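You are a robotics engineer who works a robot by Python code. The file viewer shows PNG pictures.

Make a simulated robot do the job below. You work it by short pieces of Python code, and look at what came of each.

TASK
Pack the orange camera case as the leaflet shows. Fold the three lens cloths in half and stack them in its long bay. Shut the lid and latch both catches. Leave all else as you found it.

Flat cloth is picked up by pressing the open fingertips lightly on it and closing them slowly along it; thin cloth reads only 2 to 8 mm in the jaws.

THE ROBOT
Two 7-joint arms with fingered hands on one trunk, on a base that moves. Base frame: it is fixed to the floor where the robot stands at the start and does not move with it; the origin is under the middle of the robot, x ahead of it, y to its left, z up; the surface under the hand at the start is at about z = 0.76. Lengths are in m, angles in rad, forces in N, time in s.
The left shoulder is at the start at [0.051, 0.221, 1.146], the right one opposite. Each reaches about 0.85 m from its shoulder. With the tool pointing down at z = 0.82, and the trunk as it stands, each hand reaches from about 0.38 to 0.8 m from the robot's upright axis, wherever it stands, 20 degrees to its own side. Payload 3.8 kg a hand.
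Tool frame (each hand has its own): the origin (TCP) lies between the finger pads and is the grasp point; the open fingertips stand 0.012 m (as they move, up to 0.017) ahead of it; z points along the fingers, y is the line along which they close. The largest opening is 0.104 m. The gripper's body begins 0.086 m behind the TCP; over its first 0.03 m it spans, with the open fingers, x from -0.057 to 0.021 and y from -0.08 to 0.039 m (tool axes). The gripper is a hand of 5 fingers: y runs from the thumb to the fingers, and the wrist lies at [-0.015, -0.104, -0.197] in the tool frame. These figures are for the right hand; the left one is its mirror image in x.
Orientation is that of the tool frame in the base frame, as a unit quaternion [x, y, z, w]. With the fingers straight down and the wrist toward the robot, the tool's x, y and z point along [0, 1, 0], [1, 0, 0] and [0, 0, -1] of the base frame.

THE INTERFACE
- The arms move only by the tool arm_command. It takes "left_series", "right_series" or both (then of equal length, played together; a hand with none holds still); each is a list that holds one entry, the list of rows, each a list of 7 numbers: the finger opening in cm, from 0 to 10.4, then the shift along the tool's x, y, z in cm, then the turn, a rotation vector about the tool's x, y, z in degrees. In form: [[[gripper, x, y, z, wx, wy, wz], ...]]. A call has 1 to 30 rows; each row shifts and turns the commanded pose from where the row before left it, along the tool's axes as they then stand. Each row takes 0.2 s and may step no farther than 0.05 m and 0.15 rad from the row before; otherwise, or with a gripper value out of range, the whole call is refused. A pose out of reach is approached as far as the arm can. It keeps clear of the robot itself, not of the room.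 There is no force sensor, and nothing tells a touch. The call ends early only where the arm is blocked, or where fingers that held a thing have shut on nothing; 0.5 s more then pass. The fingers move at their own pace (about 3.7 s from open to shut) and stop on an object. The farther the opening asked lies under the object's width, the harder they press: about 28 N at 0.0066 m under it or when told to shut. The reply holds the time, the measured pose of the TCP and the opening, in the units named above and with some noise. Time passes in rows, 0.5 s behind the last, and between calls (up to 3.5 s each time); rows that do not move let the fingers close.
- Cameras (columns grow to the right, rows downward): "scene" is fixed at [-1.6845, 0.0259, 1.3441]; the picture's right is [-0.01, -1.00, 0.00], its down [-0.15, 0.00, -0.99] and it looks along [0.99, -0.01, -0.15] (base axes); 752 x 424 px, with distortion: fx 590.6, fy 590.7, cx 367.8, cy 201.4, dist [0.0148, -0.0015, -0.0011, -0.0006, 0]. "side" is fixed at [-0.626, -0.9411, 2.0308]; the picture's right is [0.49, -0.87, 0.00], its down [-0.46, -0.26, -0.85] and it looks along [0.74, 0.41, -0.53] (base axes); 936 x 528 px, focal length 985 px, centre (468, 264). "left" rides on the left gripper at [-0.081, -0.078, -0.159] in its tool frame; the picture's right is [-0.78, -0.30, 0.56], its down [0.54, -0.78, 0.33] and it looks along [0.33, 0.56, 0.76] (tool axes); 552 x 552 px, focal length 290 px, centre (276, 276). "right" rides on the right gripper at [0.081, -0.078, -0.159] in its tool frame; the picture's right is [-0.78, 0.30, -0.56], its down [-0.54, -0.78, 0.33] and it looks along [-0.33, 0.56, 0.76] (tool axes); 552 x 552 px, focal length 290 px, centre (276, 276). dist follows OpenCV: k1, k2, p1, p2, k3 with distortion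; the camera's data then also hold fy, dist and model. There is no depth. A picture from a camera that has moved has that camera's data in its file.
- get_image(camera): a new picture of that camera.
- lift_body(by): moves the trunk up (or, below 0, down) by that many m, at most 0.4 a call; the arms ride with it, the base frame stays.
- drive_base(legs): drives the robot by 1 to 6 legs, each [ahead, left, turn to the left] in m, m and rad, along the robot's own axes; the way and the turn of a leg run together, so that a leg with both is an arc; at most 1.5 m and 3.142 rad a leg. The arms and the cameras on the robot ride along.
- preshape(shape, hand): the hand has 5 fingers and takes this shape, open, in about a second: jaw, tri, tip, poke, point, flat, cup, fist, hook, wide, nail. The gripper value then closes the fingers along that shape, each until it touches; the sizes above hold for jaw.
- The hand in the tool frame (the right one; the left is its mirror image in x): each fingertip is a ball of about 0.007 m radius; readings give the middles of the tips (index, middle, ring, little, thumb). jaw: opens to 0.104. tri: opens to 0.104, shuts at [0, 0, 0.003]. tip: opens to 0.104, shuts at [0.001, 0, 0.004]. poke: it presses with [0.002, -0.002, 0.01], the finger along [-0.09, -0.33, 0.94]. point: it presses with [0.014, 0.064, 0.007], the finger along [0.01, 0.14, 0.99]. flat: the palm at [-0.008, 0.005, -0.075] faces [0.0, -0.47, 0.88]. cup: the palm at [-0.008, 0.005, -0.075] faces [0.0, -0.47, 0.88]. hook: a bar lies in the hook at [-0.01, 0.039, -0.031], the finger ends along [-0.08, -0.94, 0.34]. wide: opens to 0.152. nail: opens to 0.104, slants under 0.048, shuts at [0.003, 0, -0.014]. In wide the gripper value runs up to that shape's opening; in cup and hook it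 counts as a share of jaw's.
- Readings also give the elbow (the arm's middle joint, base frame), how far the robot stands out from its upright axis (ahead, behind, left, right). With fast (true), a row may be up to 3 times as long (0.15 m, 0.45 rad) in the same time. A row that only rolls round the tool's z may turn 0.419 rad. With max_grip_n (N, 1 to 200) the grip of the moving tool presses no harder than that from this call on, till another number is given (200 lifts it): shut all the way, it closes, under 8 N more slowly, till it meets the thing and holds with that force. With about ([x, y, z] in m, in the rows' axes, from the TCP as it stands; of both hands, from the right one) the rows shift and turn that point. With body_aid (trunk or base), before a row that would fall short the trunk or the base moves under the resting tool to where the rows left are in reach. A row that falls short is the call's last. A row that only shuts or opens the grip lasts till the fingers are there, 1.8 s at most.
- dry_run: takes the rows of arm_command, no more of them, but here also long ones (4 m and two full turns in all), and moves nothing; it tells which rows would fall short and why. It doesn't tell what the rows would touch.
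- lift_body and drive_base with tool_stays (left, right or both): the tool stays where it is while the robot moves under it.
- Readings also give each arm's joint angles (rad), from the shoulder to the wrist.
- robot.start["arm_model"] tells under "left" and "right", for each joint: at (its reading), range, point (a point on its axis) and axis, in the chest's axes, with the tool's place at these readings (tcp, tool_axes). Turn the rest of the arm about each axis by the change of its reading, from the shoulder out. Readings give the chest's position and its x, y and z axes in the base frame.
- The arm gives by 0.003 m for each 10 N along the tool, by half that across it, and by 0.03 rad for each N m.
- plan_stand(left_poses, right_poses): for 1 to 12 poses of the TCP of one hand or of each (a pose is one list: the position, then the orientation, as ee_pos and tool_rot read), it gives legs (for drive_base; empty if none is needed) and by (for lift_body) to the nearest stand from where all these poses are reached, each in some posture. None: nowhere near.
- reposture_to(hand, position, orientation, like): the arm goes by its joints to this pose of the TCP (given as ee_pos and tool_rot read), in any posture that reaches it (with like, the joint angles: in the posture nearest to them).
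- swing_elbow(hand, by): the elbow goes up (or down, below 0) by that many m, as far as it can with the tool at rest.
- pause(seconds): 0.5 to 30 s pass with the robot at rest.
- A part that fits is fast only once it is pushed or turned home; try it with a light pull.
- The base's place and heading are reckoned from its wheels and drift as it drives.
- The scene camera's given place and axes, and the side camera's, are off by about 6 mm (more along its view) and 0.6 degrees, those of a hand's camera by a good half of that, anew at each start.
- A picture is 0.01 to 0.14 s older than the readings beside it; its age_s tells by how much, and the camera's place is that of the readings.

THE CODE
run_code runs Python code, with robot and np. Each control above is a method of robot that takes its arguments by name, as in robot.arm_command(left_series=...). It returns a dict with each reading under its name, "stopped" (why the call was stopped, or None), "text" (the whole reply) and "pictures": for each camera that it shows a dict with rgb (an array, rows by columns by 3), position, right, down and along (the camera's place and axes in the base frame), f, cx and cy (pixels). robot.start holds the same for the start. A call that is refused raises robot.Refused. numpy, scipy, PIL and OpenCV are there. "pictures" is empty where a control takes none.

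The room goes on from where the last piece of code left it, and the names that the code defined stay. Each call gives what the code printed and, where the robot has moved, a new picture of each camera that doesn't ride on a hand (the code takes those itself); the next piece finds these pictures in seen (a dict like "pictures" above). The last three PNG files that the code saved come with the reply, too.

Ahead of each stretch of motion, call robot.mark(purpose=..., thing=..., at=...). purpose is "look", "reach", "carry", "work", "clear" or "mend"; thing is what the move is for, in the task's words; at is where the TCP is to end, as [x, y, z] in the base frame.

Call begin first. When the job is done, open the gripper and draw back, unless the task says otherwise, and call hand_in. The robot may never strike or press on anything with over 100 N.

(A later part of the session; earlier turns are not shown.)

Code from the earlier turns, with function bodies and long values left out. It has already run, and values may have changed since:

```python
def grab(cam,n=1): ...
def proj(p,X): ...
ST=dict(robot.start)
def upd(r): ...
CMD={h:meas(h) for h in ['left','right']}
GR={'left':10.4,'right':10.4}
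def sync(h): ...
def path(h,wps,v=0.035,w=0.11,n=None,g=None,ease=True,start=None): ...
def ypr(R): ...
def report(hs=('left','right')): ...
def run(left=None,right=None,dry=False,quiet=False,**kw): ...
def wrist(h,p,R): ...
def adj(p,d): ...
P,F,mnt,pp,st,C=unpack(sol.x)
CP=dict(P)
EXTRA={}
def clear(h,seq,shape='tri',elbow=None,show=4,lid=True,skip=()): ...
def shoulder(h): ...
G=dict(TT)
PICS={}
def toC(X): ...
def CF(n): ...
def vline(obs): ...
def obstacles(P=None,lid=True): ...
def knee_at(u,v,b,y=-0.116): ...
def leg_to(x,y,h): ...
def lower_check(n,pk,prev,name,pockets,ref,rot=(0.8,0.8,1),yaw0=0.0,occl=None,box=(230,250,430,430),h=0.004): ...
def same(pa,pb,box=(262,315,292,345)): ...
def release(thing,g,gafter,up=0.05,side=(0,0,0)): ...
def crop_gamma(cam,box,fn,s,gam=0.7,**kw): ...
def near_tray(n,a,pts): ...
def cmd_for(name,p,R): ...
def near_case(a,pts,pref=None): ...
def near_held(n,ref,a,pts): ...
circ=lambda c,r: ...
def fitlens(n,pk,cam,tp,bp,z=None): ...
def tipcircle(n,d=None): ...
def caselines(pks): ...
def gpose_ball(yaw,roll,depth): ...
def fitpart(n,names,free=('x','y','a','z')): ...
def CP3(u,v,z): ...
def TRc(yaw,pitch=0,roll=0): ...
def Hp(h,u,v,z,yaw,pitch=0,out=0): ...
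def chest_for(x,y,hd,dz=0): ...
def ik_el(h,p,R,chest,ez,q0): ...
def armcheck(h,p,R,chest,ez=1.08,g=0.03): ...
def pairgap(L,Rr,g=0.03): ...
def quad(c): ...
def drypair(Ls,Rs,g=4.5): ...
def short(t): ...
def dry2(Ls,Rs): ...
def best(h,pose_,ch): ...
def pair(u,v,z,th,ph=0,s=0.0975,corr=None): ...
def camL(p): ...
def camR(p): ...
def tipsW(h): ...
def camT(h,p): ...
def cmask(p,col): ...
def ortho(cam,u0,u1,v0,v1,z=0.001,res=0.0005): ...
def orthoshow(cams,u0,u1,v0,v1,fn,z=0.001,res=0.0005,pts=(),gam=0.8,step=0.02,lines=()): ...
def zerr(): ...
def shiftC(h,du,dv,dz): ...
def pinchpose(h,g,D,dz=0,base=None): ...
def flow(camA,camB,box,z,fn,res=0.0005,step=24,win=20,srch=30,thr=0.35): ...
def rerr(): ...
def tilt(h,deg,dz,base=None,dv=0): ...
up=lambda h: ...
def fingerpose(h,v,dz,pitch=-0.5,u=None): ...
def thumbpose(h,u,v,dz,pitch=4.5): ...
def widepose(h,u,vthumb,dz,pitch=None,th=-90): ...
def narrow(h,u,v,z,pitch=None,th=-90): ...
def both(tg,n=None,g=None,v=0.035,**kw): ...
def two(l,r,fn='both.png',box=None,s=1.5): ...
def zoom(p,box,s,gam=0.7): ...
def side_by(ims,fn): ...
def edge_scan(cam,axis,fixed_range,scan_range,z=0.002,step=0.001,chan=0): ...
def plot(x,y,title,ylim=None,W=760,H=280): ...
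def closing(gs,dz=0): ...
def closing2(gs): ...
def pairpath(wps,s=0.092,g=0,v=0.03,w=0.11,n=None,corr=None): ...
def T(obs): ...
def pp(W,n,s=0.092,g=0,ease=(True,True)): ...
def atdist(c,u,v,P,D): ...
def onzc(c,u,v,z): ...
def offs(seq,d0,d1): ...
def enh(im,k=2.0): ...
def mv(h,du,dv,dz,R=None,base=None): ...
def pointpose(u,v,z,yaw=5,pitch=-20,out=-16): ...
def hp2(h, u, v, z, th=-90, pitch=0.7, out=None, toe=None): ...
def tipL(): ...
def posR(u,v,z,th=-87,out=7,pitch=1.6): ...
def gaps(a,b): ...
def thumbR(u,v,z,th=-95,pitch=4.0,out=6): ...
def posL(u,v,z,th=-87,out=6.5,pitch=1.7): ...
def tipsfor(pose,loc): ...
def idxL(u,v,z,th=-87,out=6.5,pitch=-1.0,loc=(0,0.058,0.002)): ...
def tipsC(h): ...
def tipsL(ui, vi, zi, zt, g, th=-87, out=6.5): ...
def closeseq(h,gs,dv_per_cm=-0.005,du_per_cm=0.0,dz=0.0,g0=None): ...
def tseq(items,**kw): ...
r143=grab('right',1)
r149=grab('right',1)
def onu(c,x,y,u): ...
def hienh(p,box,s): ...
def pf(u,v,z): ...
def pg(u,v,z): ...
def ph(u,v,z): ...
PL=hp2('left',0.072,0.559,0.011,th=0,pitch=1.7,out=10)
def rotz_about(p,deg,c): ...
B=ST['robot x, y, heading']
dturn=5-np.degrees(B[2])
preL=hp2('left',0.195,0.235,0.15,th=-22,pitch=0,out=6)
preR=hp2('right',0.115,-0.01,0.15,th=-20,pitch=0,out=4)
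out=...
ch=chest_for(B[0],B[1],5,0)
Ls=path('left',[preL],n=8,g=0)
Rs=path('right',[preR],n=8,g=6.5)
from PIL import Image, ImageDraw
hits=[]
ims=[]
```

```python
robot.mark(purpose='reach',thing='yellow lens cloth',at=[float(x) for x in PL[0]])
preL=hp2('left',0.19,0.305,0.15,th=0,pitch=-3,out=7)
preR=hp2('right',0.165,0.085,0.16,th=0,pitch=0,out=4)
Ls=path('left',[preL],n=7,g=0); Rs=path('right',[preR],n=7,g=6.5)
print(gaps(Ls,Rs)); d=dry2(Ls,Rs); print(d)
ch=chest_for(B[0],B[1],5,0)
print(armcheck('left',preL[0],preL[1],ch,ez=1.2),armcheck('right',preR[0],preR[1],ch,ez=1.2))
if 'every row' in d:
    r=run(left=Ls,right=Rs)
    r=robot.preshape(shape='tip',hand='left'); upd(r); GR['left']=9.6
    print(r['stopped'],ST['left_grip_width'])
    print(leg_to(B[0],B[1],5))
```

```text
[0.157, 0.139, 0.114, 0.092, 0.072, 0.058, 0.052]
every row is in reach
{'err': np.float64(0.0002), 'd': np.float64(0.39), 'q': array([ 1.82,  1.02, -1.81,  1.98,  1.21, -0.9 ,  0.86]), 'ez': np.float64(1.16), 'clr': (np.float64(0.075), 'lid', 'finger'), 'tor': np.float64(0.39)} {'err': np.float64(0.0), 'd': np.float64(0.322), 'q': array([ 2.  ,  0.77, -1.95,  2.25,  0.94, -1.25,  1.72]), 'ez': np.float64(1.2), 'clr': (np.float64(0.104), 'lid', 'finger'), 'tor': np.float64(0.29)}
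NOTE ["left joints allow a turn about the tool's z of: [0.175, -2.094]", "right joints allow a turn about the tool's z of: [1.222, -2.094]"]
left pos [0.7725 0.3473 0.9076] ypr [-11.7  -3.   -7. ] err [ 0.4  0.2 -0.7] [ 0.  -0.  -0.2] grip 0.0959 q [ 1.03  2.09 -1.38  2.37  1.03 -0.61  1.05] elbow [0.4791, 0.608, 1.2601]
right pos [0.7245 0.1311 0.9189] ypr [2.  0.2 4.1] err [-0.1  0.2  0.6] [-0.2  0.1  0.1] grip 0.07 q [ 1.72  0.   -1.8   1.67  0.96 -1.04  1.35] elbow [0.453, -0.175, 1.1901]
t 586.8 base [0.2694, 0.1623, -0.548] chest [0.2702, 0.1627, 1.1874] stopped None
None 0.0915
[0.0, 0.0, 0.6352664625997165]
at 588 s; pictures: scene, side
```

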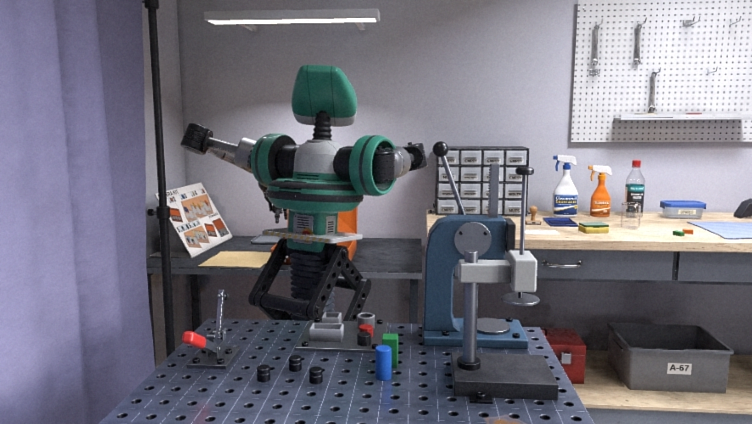

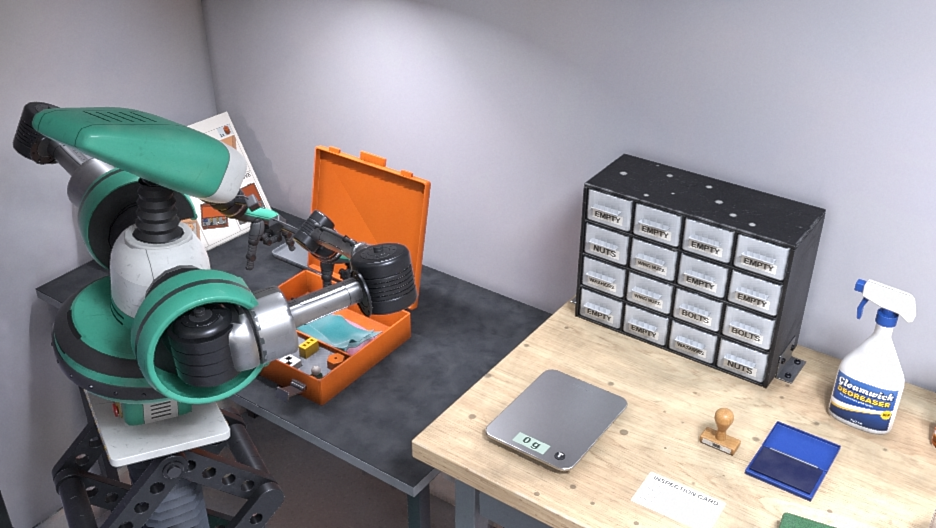

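```python
lA=grab('left',2); rA=grab('right',2)
print(robot.start['stands out'])
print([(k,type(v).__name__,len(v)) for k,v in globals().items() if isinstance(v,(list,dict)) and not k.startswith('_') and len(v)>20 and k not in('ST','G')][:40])
# earlier results that hold a base pose
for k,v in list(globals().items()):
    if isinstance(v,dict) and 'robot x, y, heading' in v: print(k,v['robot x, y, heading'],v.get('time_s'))
ims=[]
for p in (r149,r143):
    c=camT('right',p); im=Image.fromarray(np.array(p['rgb'])); d=ImageDraw.Draw(im)
    for rad,col in ((0.30,(255,0,0)),(0.35,(255,255,0))):
        for a in np.radians(np.arange(0,360,5)):
            P=np.array([0.2694+rad*np.cos(a),0.1623+rad*np.sin(a),0.25])
            if (P-np.array(c['position']))@np.array(c['along'])>0.05:
                x,y=proj(c,P)[:2]; d.ellipse([x-1.5,y-1.5,x+1.5,y+1.5],fill=col)
    ims.append(im.resize((828,828)))
side_by(ims,'z.png')
```

```text
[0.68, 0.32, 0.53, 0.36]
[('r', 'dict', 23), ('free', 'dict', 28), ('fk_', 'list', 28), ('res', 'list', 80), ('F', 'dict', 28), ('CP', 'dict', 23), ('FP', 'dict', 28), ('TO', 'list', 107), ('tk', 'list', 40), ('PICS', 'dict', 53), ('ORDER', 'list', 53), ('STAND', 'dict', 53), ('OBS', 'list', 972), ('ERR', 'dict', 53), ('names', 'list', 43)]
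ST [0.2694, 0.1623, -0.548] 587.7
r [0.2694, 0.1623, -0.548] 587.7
at 591 s; pictures: z.png
```

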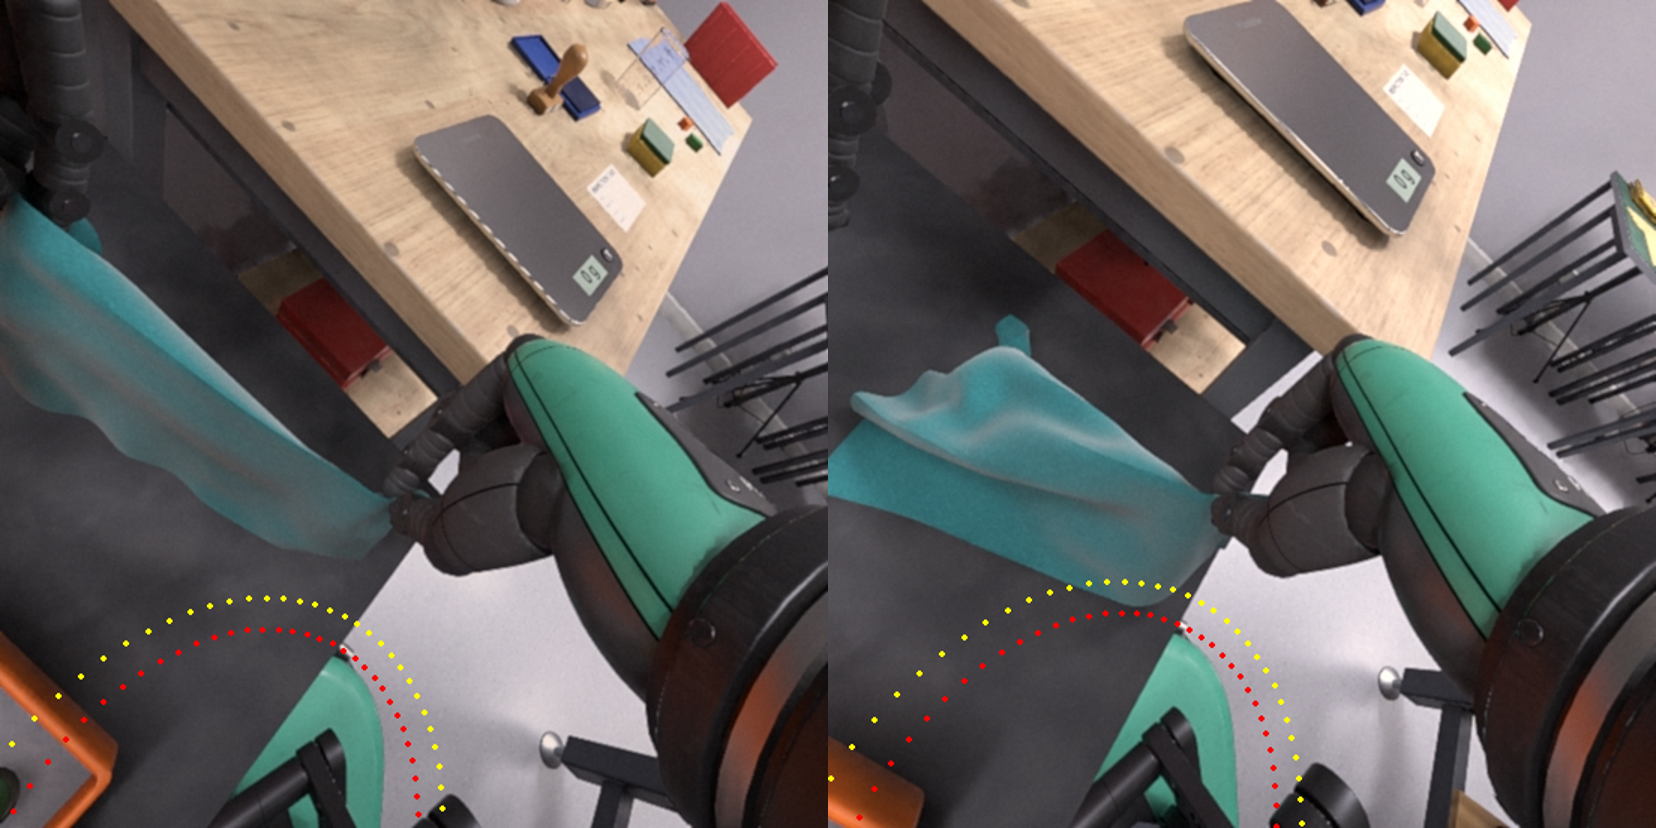

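```python
r=robot.drive_base(legs=[leg_to(B[0],B[1],5)],tool_stays='both'); upd(r)
print(r['stopped']); print([l for l in r['text'].split('\n') if 'stop' in l.lower() or 'short' in l.lower()])
report()
lB=grab('left',2); rB=grab('right',2)
orthoshow([camT('left',lA),camT('left',lB)],-0.06,0.32,-0.02,0.40,'o1.png',z=0.061,res=0.0006,lines=())
orthoshow([camT('right',rA),camT('right',rB)],-0.06,0.32,-0.02,0.40,'o2.png',z=0.061,res=0.0006,lines=())
```

```text
None
[]
left pos [0.7736 0.3426 0.908 ] ypr [-11.9  -3.3  -7.1] err [ 1.5 -4.5 -0.3] [ 0.3 -0.1 -0. ] grip 0.0969 q [ 1.18  0.96 -1.22  1.92  1.01 -1.07  0.73] elbow [0.447, 0.6219, 1.1031]
right pos [0.7239 0.1272 0.9187] ypr [1.6 0.4 4.2] err [-0.7 -3.7  0.4] [-0.4  0.2  0.5] grip 0.07 q [ 1.8   0.77 -1.93  2.2   0.8  -1.25  1.72] elbow [0.57, -0.2179, 1.2042]
t 598.6 base [0.2699, 0.1602, 0.08] chest [0.2701, 0.1627, 1.1882] stopped None
at 600 s; pictures: scene, side, o1.png, o2.png
```

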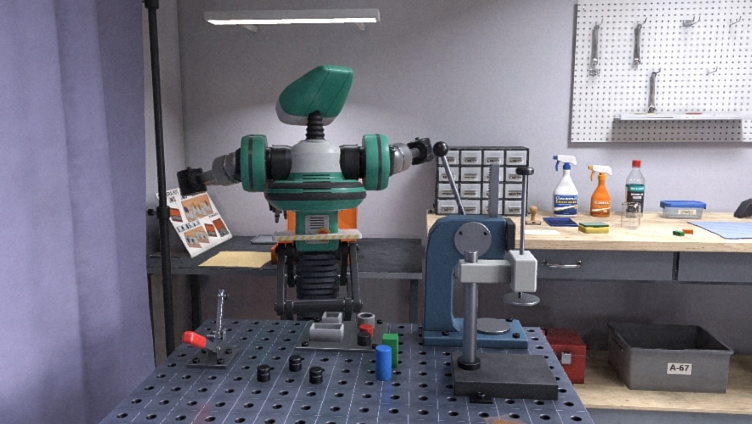

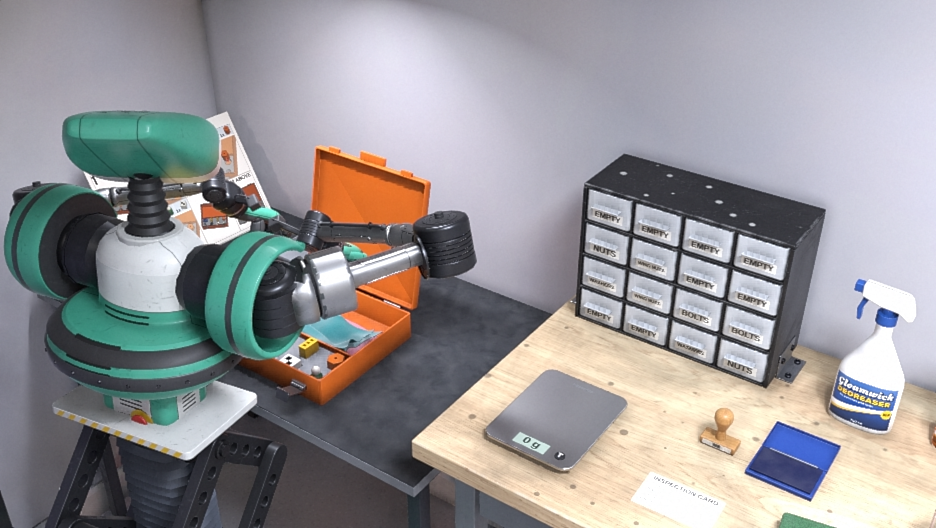

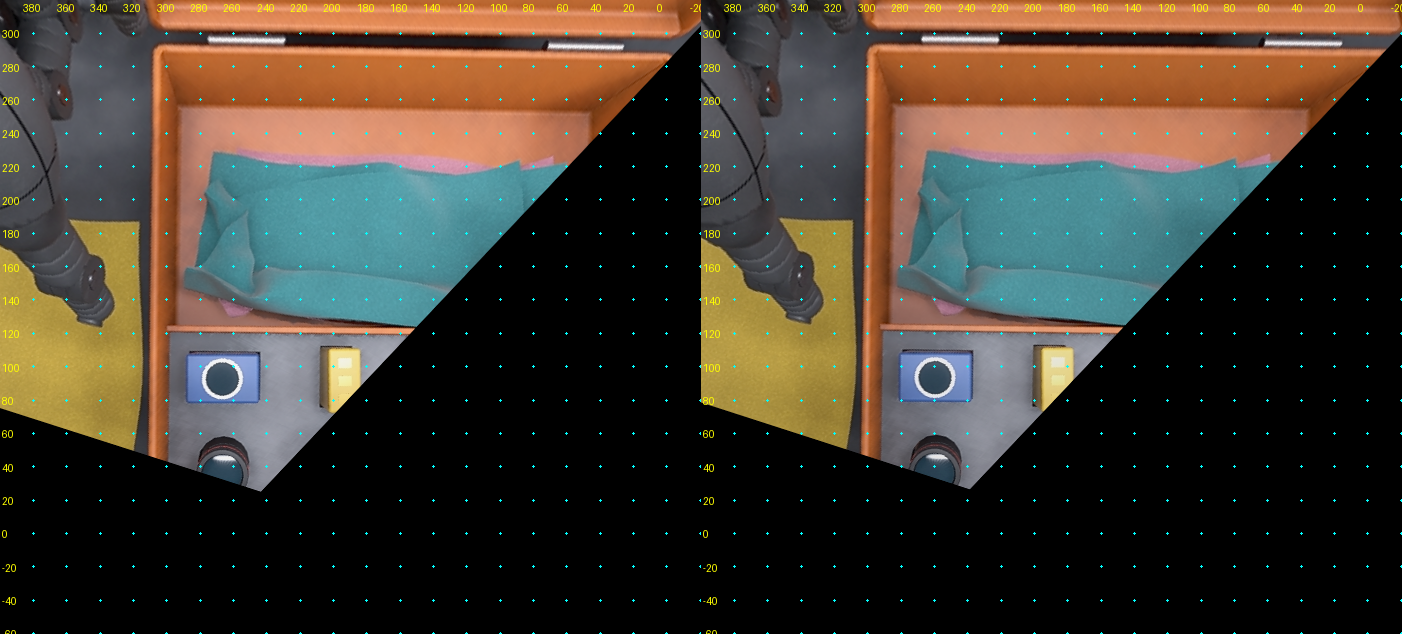

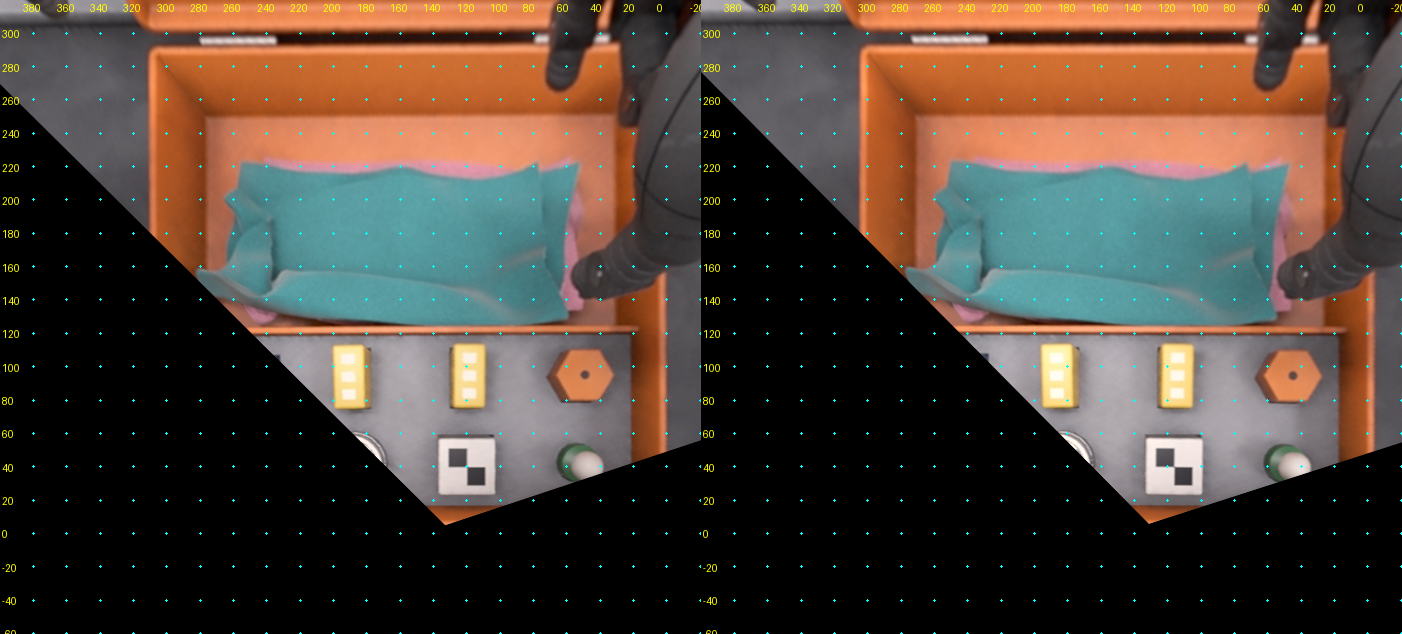

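```python
vdir=CP3(0,1,0)-CP3(0,0,0); udir=CP3(1,0,0)-CP3(0,0,0)
print(obstacles()['wL'][0])
G['cx']+=-0.0062*vdir[0]; G['cy']+=-0.0062*vdir[1]
for k in EXTRA: EXTRA[k]=(EXTRA[k][0]-0.0062*vdir,)+tuple(EXTRA[k][1:])
print(obstacles()['wL'][0], [k for k in CP][:30])
sync('left'); sync('right'); GR['left']=9.6
print([np.round(toC(CMD[h][0]),4) for h in ('left','right')])
HL=hp2('left',0.085,0.545,0.085,th=0,pitch=1.7,out=10)
HR=hp2('right',0.08,0.355,0.11,th=0,pitch=0.8,out=1)
Ls=path('left',[hp2('left',0.145,0.44,0.135,th=0,pitch=0,out=9),HL],n=12,g=6.5)
Rs=path('right',[hp2('right',0.125,0.235,0.15,th=0,pitch=0,out=2),HR],n=12,g=6.5)
print(gaps(Ls,Rs)); clear('left',Ls,shape='tip'); clear('right',Rs,shape='tip')
print(dry2(Ls,Rs))
ch=chest_for(0.2699,0.1602,np.degrees(0.08),0)
for i in (2,5,8,11):
    for ez in (1.02,1.1,1.18):
        a=armcheck('left',Ls[i][0],Ls[i][1],ch,ez=ez); print(i,ez,a['ez'],a['clr'],a['q'])
```

```text
[0.7248 0.3519 0.7881]
[0.7248 0.3519 0.7881] ['cx', 'cy', 'ca', 'zt', 'D', 'W', 'H', 't', 'fl', 'fo', 'du', 'dh', 'la', 'lu', 'lz', 'r1', 'r0', 'c0', 'cs', 'bl', 'bw', 'al', 'aw']
[array([0.192 , 0.3069, 0.1497]), array([0.1646, 0.0875, 0.1604])]
[0.052, 0.05, 0.047, 0.044, 0.041, 0.038, 0.035, 0.032, 0.028, 0.024, 0.021, 0.02]
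clear: [('lid', np.float64(0.067), 'finger', 0), ('wL', np.float64(0.077), 'finger', 0), ('wB', np.float64(0.092), 'finger', 0), ('div', np.float64(0.107), 'thumb', 0)]
clear: [('wL', np.float64(0.05), 'thumb', 10), ('wF', np.float64(0.061), 'thumb', 11), ('blk', np.float64(0.069), 'thumb', 9), ('blue', np.float64(0.076), 'thumb', 9)]
every row is in reach
2 1.02 1.03 (np.float64(0.087), 'wL', 'finger') [ 0.78  1.05 -0.63  2.01  1.08 -1.2   0.49]
2 1.1 1.1 (np.float64(0.087), 'wL', 'finger') [ 1.26  1.21 -1.2   2.01  1.2  -0.99  0.59]
2 1.18 1.15 (np.float64(0.087), 'wL', 'finger') [ 1.83  1.22 -1.84  2.01  1.29 -0.82  0.67]
5 1.02 1.05 (np.float64(0.086), 'pole', 'fore') [ 0.47  1.23 -0.35  2.    1.25 -1.03  0.3 ]
5 1.1 1.1 (np.float64(0.089), 'pole', 'fore') [ 0.82  1.38 -0.79  2.    1.34 -0.88  0.35]
5 1.18 1.17 (np.float64(0.1), 'pole', 'fore') [ 2.22  1.39 -2.3   2.    1.47 -0.67  0.4 ]
8 1.02 1.14 (np.float64(0.051), 'pole', 'fore') [ 2.42  1.58 -2.53  1.94  1.6  -0.67  0.06]
8 1.1 1.14 (np.float64(0.051), 'pole', 'fore') [ 2.42  1.58 -2.52  1.94  1.6  -0.67  0.06]
8 1.18 1.15 (np.float64(0.056), 'pole', 'fore') [ 0.01  1.63 -0.15  1.94  1.66 -0.61  0.06]
11 1.02 1.13 (np.float64(0.025), 'pole', 'fore') [ 2.04  1.67 -2.21  1.87  1.75 -0.63 -0.2 ]
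11 1.1 1.14 (np.float64(0.029), 'pole', 'fore') [ 1.58  1.65 -1.78  1.87  1.8  -0.59 -0.21]
11 1.18 1.18 (np.float64(0.046), 'pole', 'fore') [ 0.27  1.73 -0.57  1.87  2.01 -0.46 -0.31]
at 603 s; pictures: scene, side
```

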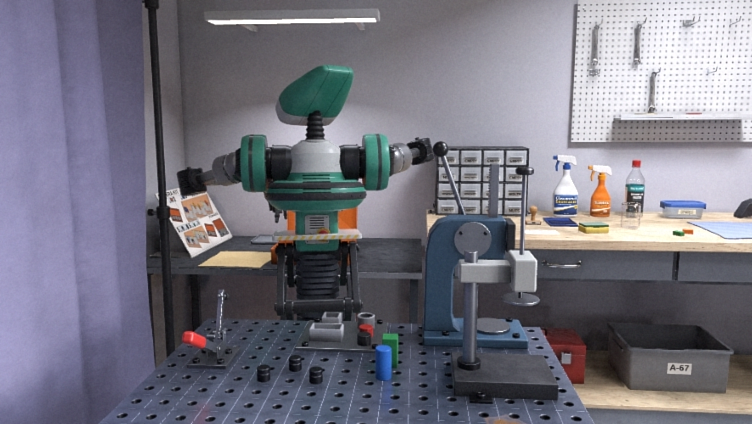

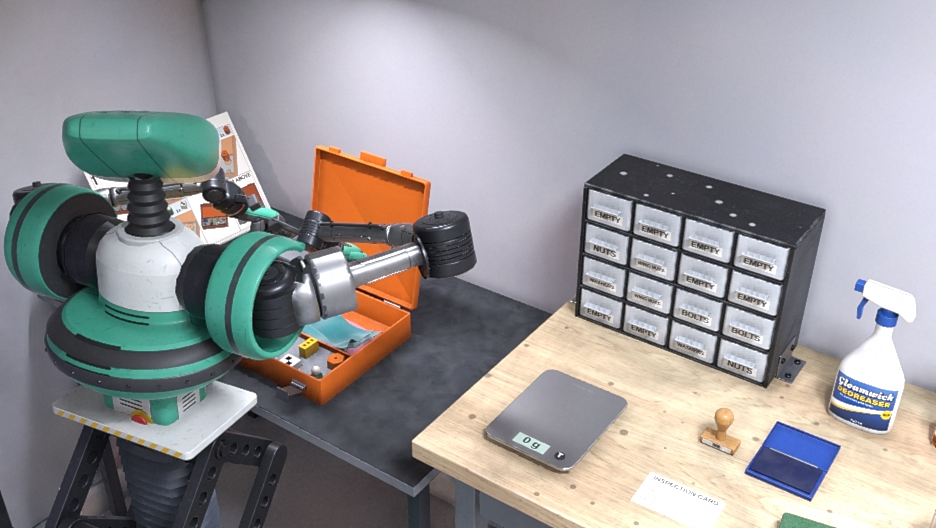

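```python
CP['cx']+=-0.0062*vdir[0]; CP['cy']+=-0.0062*vdir[1]
print(obstacles()['wL'][0])
ML=hp2('left',0.135,0.49,0.105,th=0,pitch=-2,out=10)
MR=hp2('right',0.115,0.29,0.135,th=0,pitch=0,out=2)
Ls=path('left',[ML],n=8,g=6.5); Rs=path('right',[MR],n=8,g=6.5)
print(gaps(Ls,Rs)); clear('left',Ls,shape='tip'); clear('right',Rs,shape='tip')
r=run(left=Ls,right=Rs)
l170=grab('left',2); r170=grab('right',2)
two(l170,r170,'both.png')
orthoshow([camT('left',l170),camT('right',r170)],-0.09,0.25,0.28,0.66,'ortho.png',z=0.002,res=0.00055)
```

```text
[0.7242 0.3458 0.7881]
[0.051, 0.049, 0.046, 0.044, 0.041, 0.039, 0.037, 0.036]
clear: [('lid', np.float64(0.067), 'finger', 0), ('wL', np.float64(0.073), 'finger', 0), ('wB', np.float64(0.09), 'finger', 0), ('div', np.float64(0.104), 'thumb', 1)]
clear: [('wL', np.float64(0.064), 'finger', 7), ('blk', np.float64(0.075), 'thumb', 7), ('blue', np.float64(0.078), 'thumb', 7), ('bat1', np.float64(0.084), 'thumb', 4)]
NOTE ["left joints allow a turn about the tool's z of: [2.793, -2.967]", "right joints allow a turn about the tool's z of: [1.222, -1.222]"]
left pos [0.7352 0.531  0.8639] ypr [-11.8  -2.1 -10.1] err [-0.5  0.4  0.6] [ 0.1 -0.1 -0.1] grip 0.0632 q [ 1.    1.38 -1.17  1.79  1.5  -0.71  0.12] elbow [0.34, 0.673, 1.1408]
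right pos [0.6957 0.3339 0.8926] ypr [ 1.9 -0.1  2.1] err [ 0.4  0.2 -0.7] [0.1 0.1 0.2] grip 0.07 q [ 1.67  0.02 -1.83  1.68  0.89 -1.42  1.86] elbow [0.6179, -0.009, 1.174]
t 606.6 base [0.2699, 0.1602, 0.08] chest [0.2705, 0.1629, 1.1872] stopped None
at 607 s; pictures: scene, side, both.png, ortho.png
```

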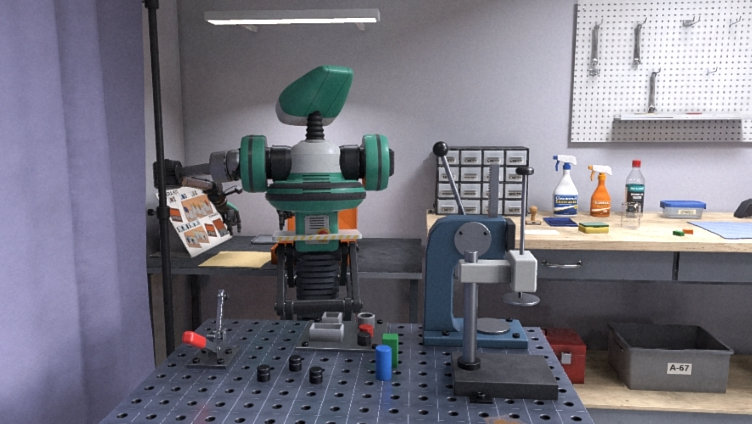

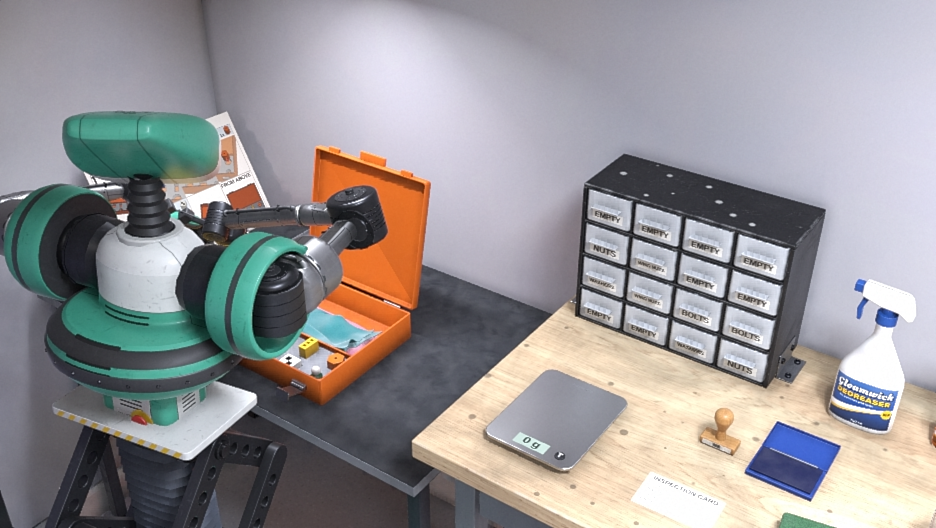

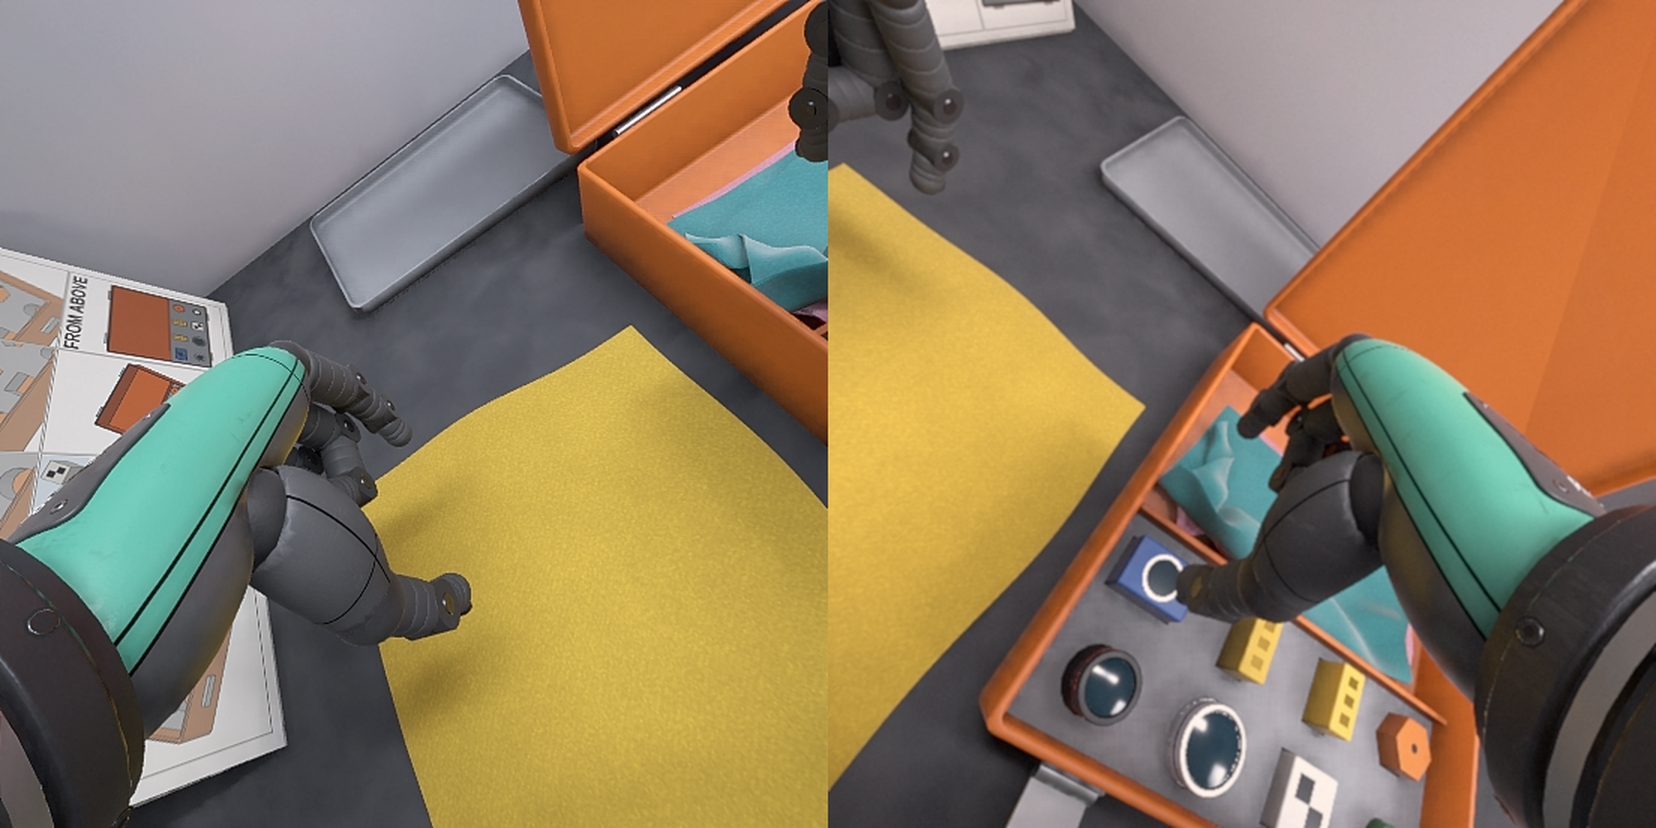

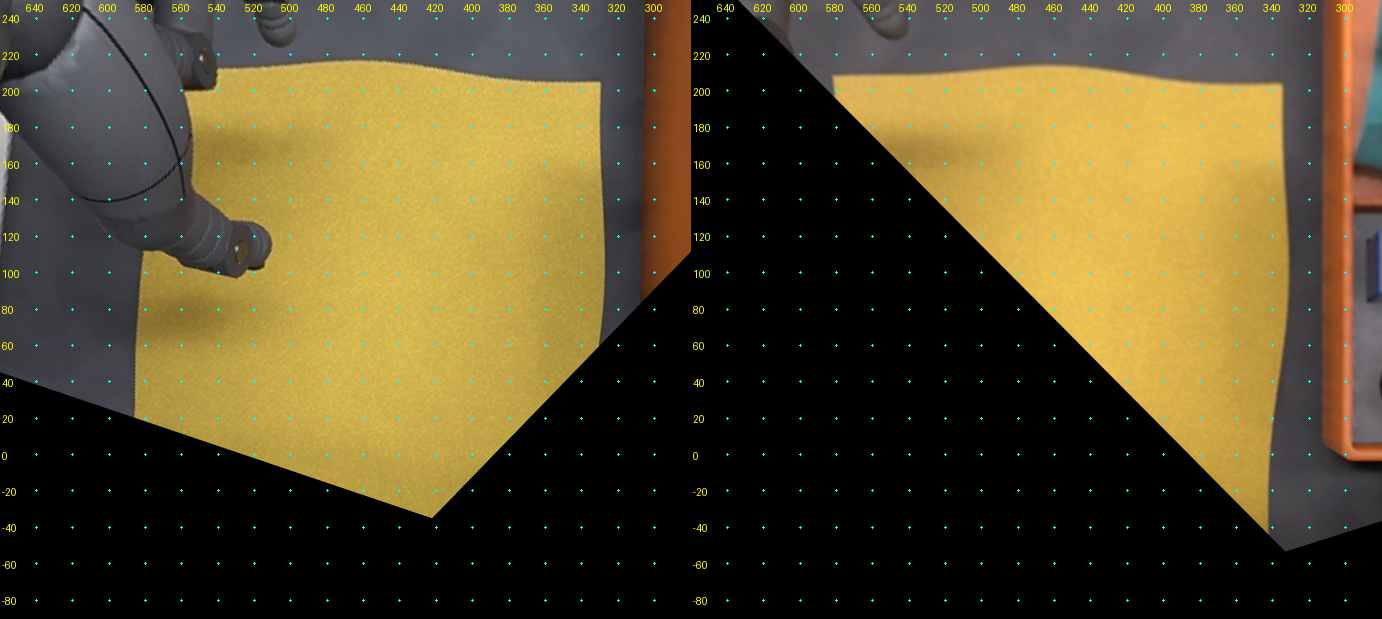

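```python
S=np.array(shoulder('left')); Wn=np.array(wrist('left',*CMD['left'][:2])); E=np.array(ST['left_elbow'])
a=np.linalg.norm(E-S); b=np.linalg.norm(Wn-E); print(S,Wn,a,b)
def elbows(P,zs=(1.0,1.05,1.1,1.15,1.2,1.25,1.28)):
    W=np.array(wrist('left',P[0],P[1])); d=np.linalg.norm(W-S); n=(W-S)/d
    t=(a*a-b*b+d*d)/(2*d); rr=np.sqrt(max(a*a-t*t,0)); C=S+t*n
    e1=np.cross([0,0,1],n); e1/=np.linalg.norm(e1); e2=np.cross(n,e1)
    out=[]
    for ang in np.radians([-45,-30,-15,0,15,30,45,60]):
        Ee=C+rr*(np.cos(ang)*e1+np.sin(ang)*e2)
        out.append((round(Ee[2],2),round(float(np.hypot(Ee[0]-0.18,Ee[1]-0.634)),3)))
    return out
for nm,P in [('pinch',hp2('left',0.083,0.559,0.011,th=0,pitch=1.7,out=10)),('hover',hp2('left',0.085,0.555,0.05,th=0,pitch=1.7,out=10)),('lift',hp2('left',0.12,0.52,0.17,th=0,pitch=0,out=8))]:
    print(nm,elbows(P))
Sc=grab('scene',6); cS=adj(Sc,mnt['C'])
zoom(Sc,(190,240,280,275),14,0.9).save('z.png')
```

```text
[0.2921 0.3864 1.1833] [0.6503 0.5987 1.0585] 0.2937081291485841 0.32950421559764564
pinch [(np.float64(0.96), 0.118), (np.float64(0.99), 0.096), (np.float64(1.04), 0.096), (np.float64(1.08), 0.112), (np.float64(1.13), 0.137), (np.float64(1.17), 0.167), (np.float64(1.21), 0.201), (np.float64(1.24), 0.238)]
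hover [(np.float64(0.96), 0.113), (np.float64(1.0), 0.092), (np.float64(1.05), 0.092), (np.float64(1.1), 0.108), (np.float64(1.15), 0.131), (np.float64(1.2), 0.159), (np.float64(1.24), 0.192), (np.float64(1.27), 0.23)]
lift [(np.float64(1.0), 0.148), (np.float64(1.04), 0.131), (np.float64(1.1), 0.129), (np.float64(1.16), 0.135), (np.float64(1.22), 0.145), (np.float64(1.27), 0.161), (np.float64(1.32), 0.186), (np.float64(1.35), 0.22)]
at 607 s; pictures: z.png
```

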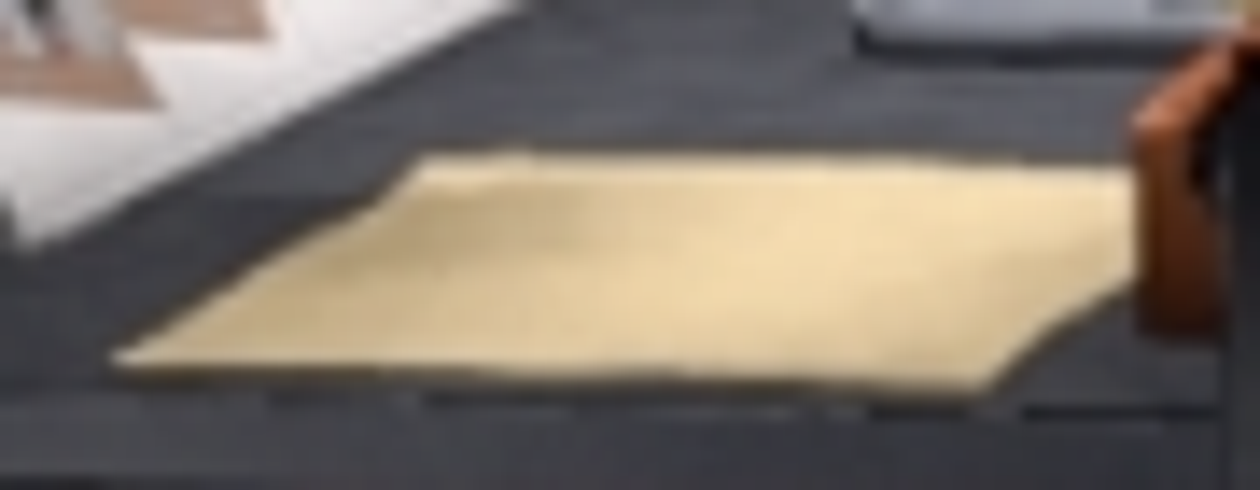

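```python
for nm,(x,y) in {'nl':(198.0,265.7),'nr':(260.7,267.7),'fl':(220,251.1),'fm':(250,251.0),'nm':(235,266.3)}.items():
    print(nm,np.round(onzc(cS,x-0.5,y-0.5,0.002),4))
r=robot.swing_elbow(hand='left',by=0.055); upd(r); print(r['stopped'],ST['left_elbow'],ST['left_joint angles'])
sync('left')
HL=hp2('left',0.078,0.557,0.06,th=0,pitch=-2,out=10)
HR=hp2('right',0.066,0.366,0.085,th=0,pitch=-3,out=1)
Ls=path('left',[HL],n=6,g=6.5); Rs=path('right',[HR],n=6,g=6.5)
print(gaps(Ls,Rs)); clear('left',Ls,shape='tip'); clear('right',Rs,shape='tip')
d=dry2(Ls,Rs); print(d)
if 'every row' in d:
    r=run(left=Ls,right=Rs)
    l171=grab('left',2); r171=grab('right',2)
    two(l171,r171,'both.png')
    orthoshow([camT('left',l171),camT('right',r171)],-0.09,0.25,0.28,0.66,'ortho.png',z=0.002,res=0.00055)
```

```text
nl [-0.0628  0.5914  0.002 ]
nr [-0.0714  0.3416  0.002 ]
fl [0.1826 0.5884 0.002 ]
fm [0.1953 0.4611 0.002 ]
nm [-0.0594  0.4459  0.002 ]
None [0.3601, 0.6722, 1.195] [2.007, 1.335, -2.318, 1.789, 1.672, -0.517, 0.119]
[0.034, 0.03, 0.026, 0.023, 0.02, 0.019]
clear: [('leaf', np.float64(0.088), 'little', 5), ('wL', np.float64(0.177), 'finger', 0), ('div', np.float64(0.188), 'finger', 0), ('wF', np.float64(0.207), 'thumb', 0)]
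clear: [('wL', np.float64(0.042), 'thumb', 2), ('wF', np.float64(0.052), 'thumb', 3), ('blk', np.float64(0.061), 'thumb', 2), ('div', np.float64(0.066), 'finger', 2)]
every row is in reach
NOTE ["left joints allow a turn about the tool's z of: [2.443, 0.0]", "right joints allow a turn about the tool's z of: [0.349, -2.443]"]
left pos [0.6856 0.6031 0.8185] ypr [-11.7  -2.   -9.9] err [-0.3 -0.   0.2] [-0.   0.1 -0.1] grip 0.0632 q [ 1.72  1.52 -2.12  1.71  1.88 -0.5  -0.29] elbow [0.31, 0.6791, 1.17]
right pos [0.655  0.4142 0.8424] ypr [ 1.8 -2.9  1. ] err [ 0.6 -0.2 -0.9] [-0.1  0.   0.3] grip 0.07 q [ 1.32 -0.25 -1.68  1.34  0.64 -1.54  1.71] elbow [0.5759, 0.0659, 1.0841]
t 610.2 base [0.2699, 0.1602, 0.08] chest [0.2702, 0.1629, 1.1874] stopped None
at 610 s; pictures: scene, side, both.png, ortho.png
```

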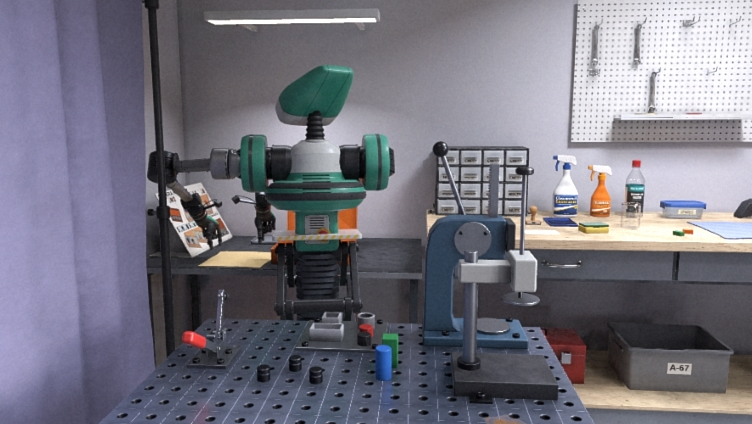

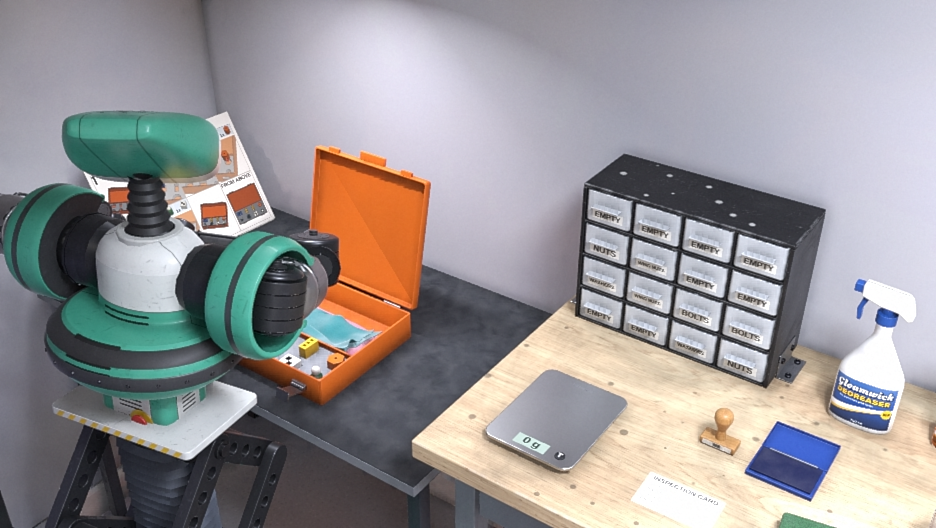

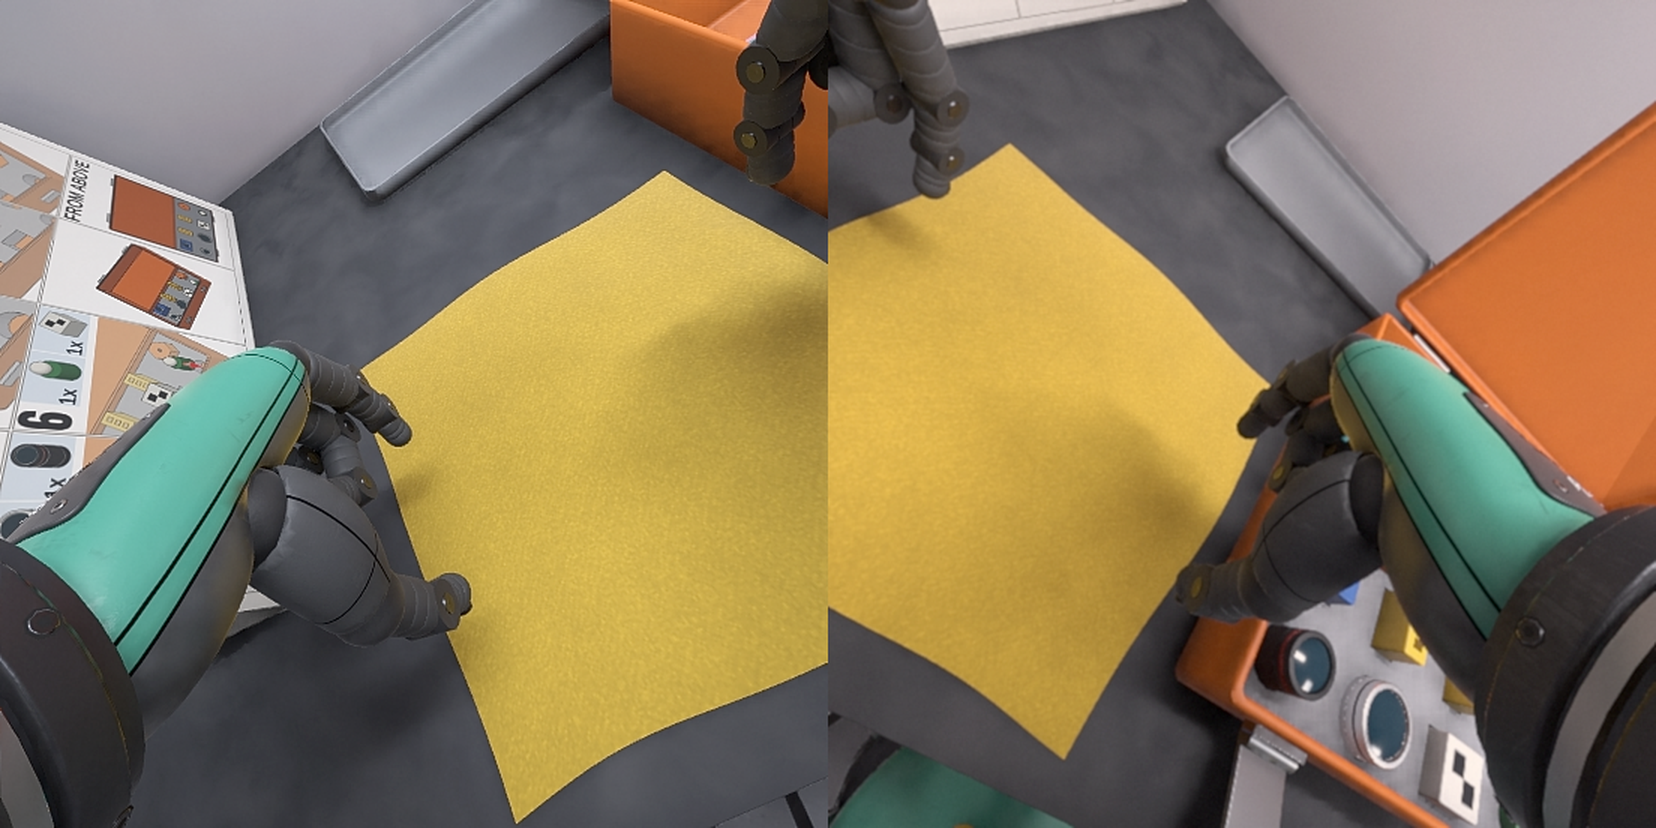

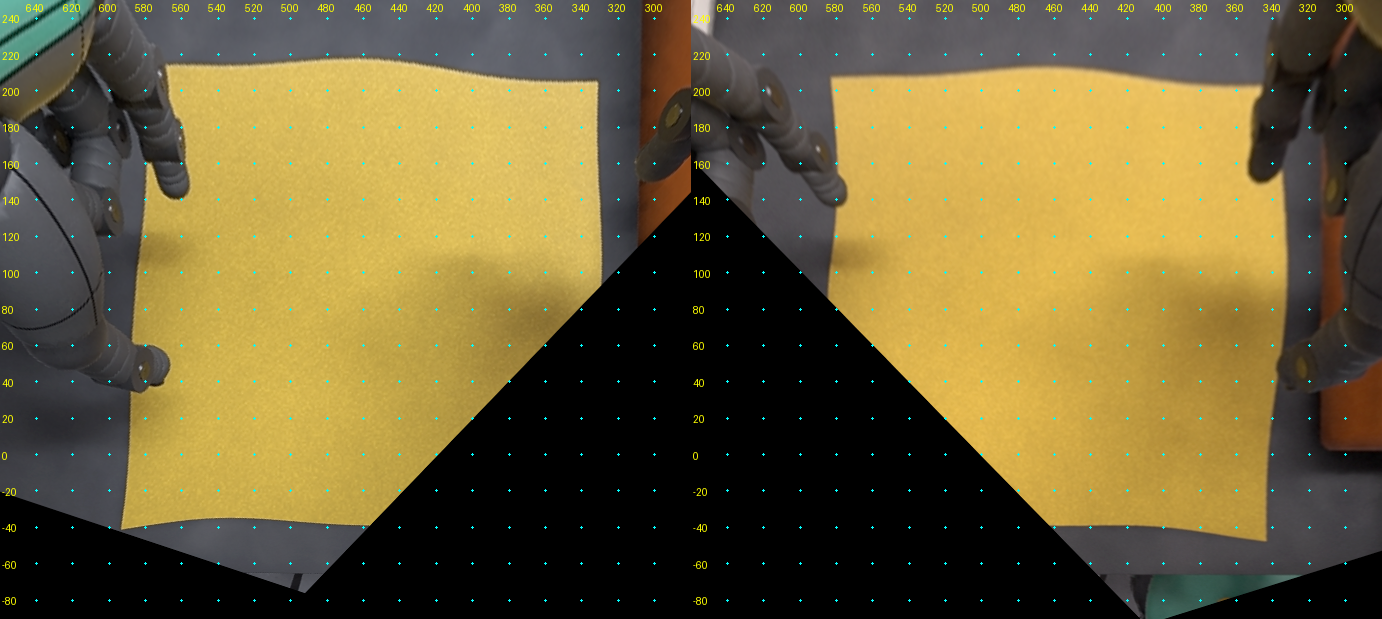

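```python
def YL(z,u=0.089,v=0.558,pitch=0.8): return hp2('left',u,v,z,th=0,pitch=pitch,out=10)
def YR(z,u=0.0795,v=0.362,pitch=0.8): return hp2('right',u,v,z,th=-2,pitch=pitch,out=-1.5)
Ls=path('left',[YL(0.03),YL(0.0145)],n=7,g=6.5); Rs=path('right',[YR(0.04,v=0.364),YR(0.0145)],n=7,g=6.5)
print(gaps(Ls,Rs)); clear('left',Ls,shape='tip'); clear('right',Rs+[(YR(0.011)[0],YR(0.011)[1],6.5),(YR(0.011)[0],YR(0.011)[1],0)],shape='tip')
d=dry2(Ls,Rs); print(d)
if 'every row' in d:
    r=run(left=Ls,right=Rs)
    print(tipsC('left'),tipsC('right'),zerr())
    print(ST['left_fingertips'][0],ST['left_fingertips'][4],ST['right_fingertips'][0],ST['right_fingertips'][4])
    l172=grab('left',1); r172=grab('right',1)
    two(l172,r172,'both.png')
```

```text
[0.017, 0.015, 0.013, 0.012, 0.013, 0.014, 0.015]
clear: [('leaf', np.float64(0.064), 'little', 6), ('wL', np.float64(0.218), 'cam', 6), ('wF', np.float64(0.218), 'cam', 6), ('div', np.float64(0.233), 'finger', 0)]
clear: [('wL', np.float64(0.006), 'little', 7), ('div', np.float64(0.023), 'little', 7), ('blue', np.float64(0.029), 'little', 7), ('wF', np.float64(0.038), 'thumb', 7)]
every row is in reach
NOTE ["left joints allow a turn about the tool's z of: [0.0, 0.0]", "right joints allow a turn about the tool's z of: [0.0, -2.269]"]
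left pos [0.697  0.603  0.7727] ypr [-11.7   0.9  -9.9] err [ 0.   0.  -0.1] [-0.1  0.1 -0.1] grip 0.0632 q [ 1.58  1.41 -2.12  1.6   2.16 -0.32 -0.56] elbow [0.3389, 0.675, 1.1619]
right pos [0.6684 0.4094 0.7724] ypr [ 0.2  0.7 -1.5] err [ 1.   0.4 -0.4] [ 0.1 -0.  -0.1] grip 0.07 q [ 1.04 -0.29 -1.61  1.14  0.3  -1.5   1.61] elbow [0.5351, 0.0749, 1.0231]
t 612.1 base [0.2699, 0.1602, 0.08] chest [0.2698, 0.1632, 1.1881] stopped None
(array([0.128 , 0.552 , 0.0113]), array([0.0493, 0.561 , 0.0108])) (array([0.1198, 0.3666, 0.0102]), array([0.041 , 0.358 , 0.0106])) {'left': np.float64(-0.1), 'right': np.float64(-0.4)}
[-0.0013, 0.0393, 0.004] [-0.0005, -0.0399, 0.0032] [0.0, 0.0395, 0.0044] [-0.0002, -0.0398, 0.003]
at 612 s; pictures: scene, side, both.png
```

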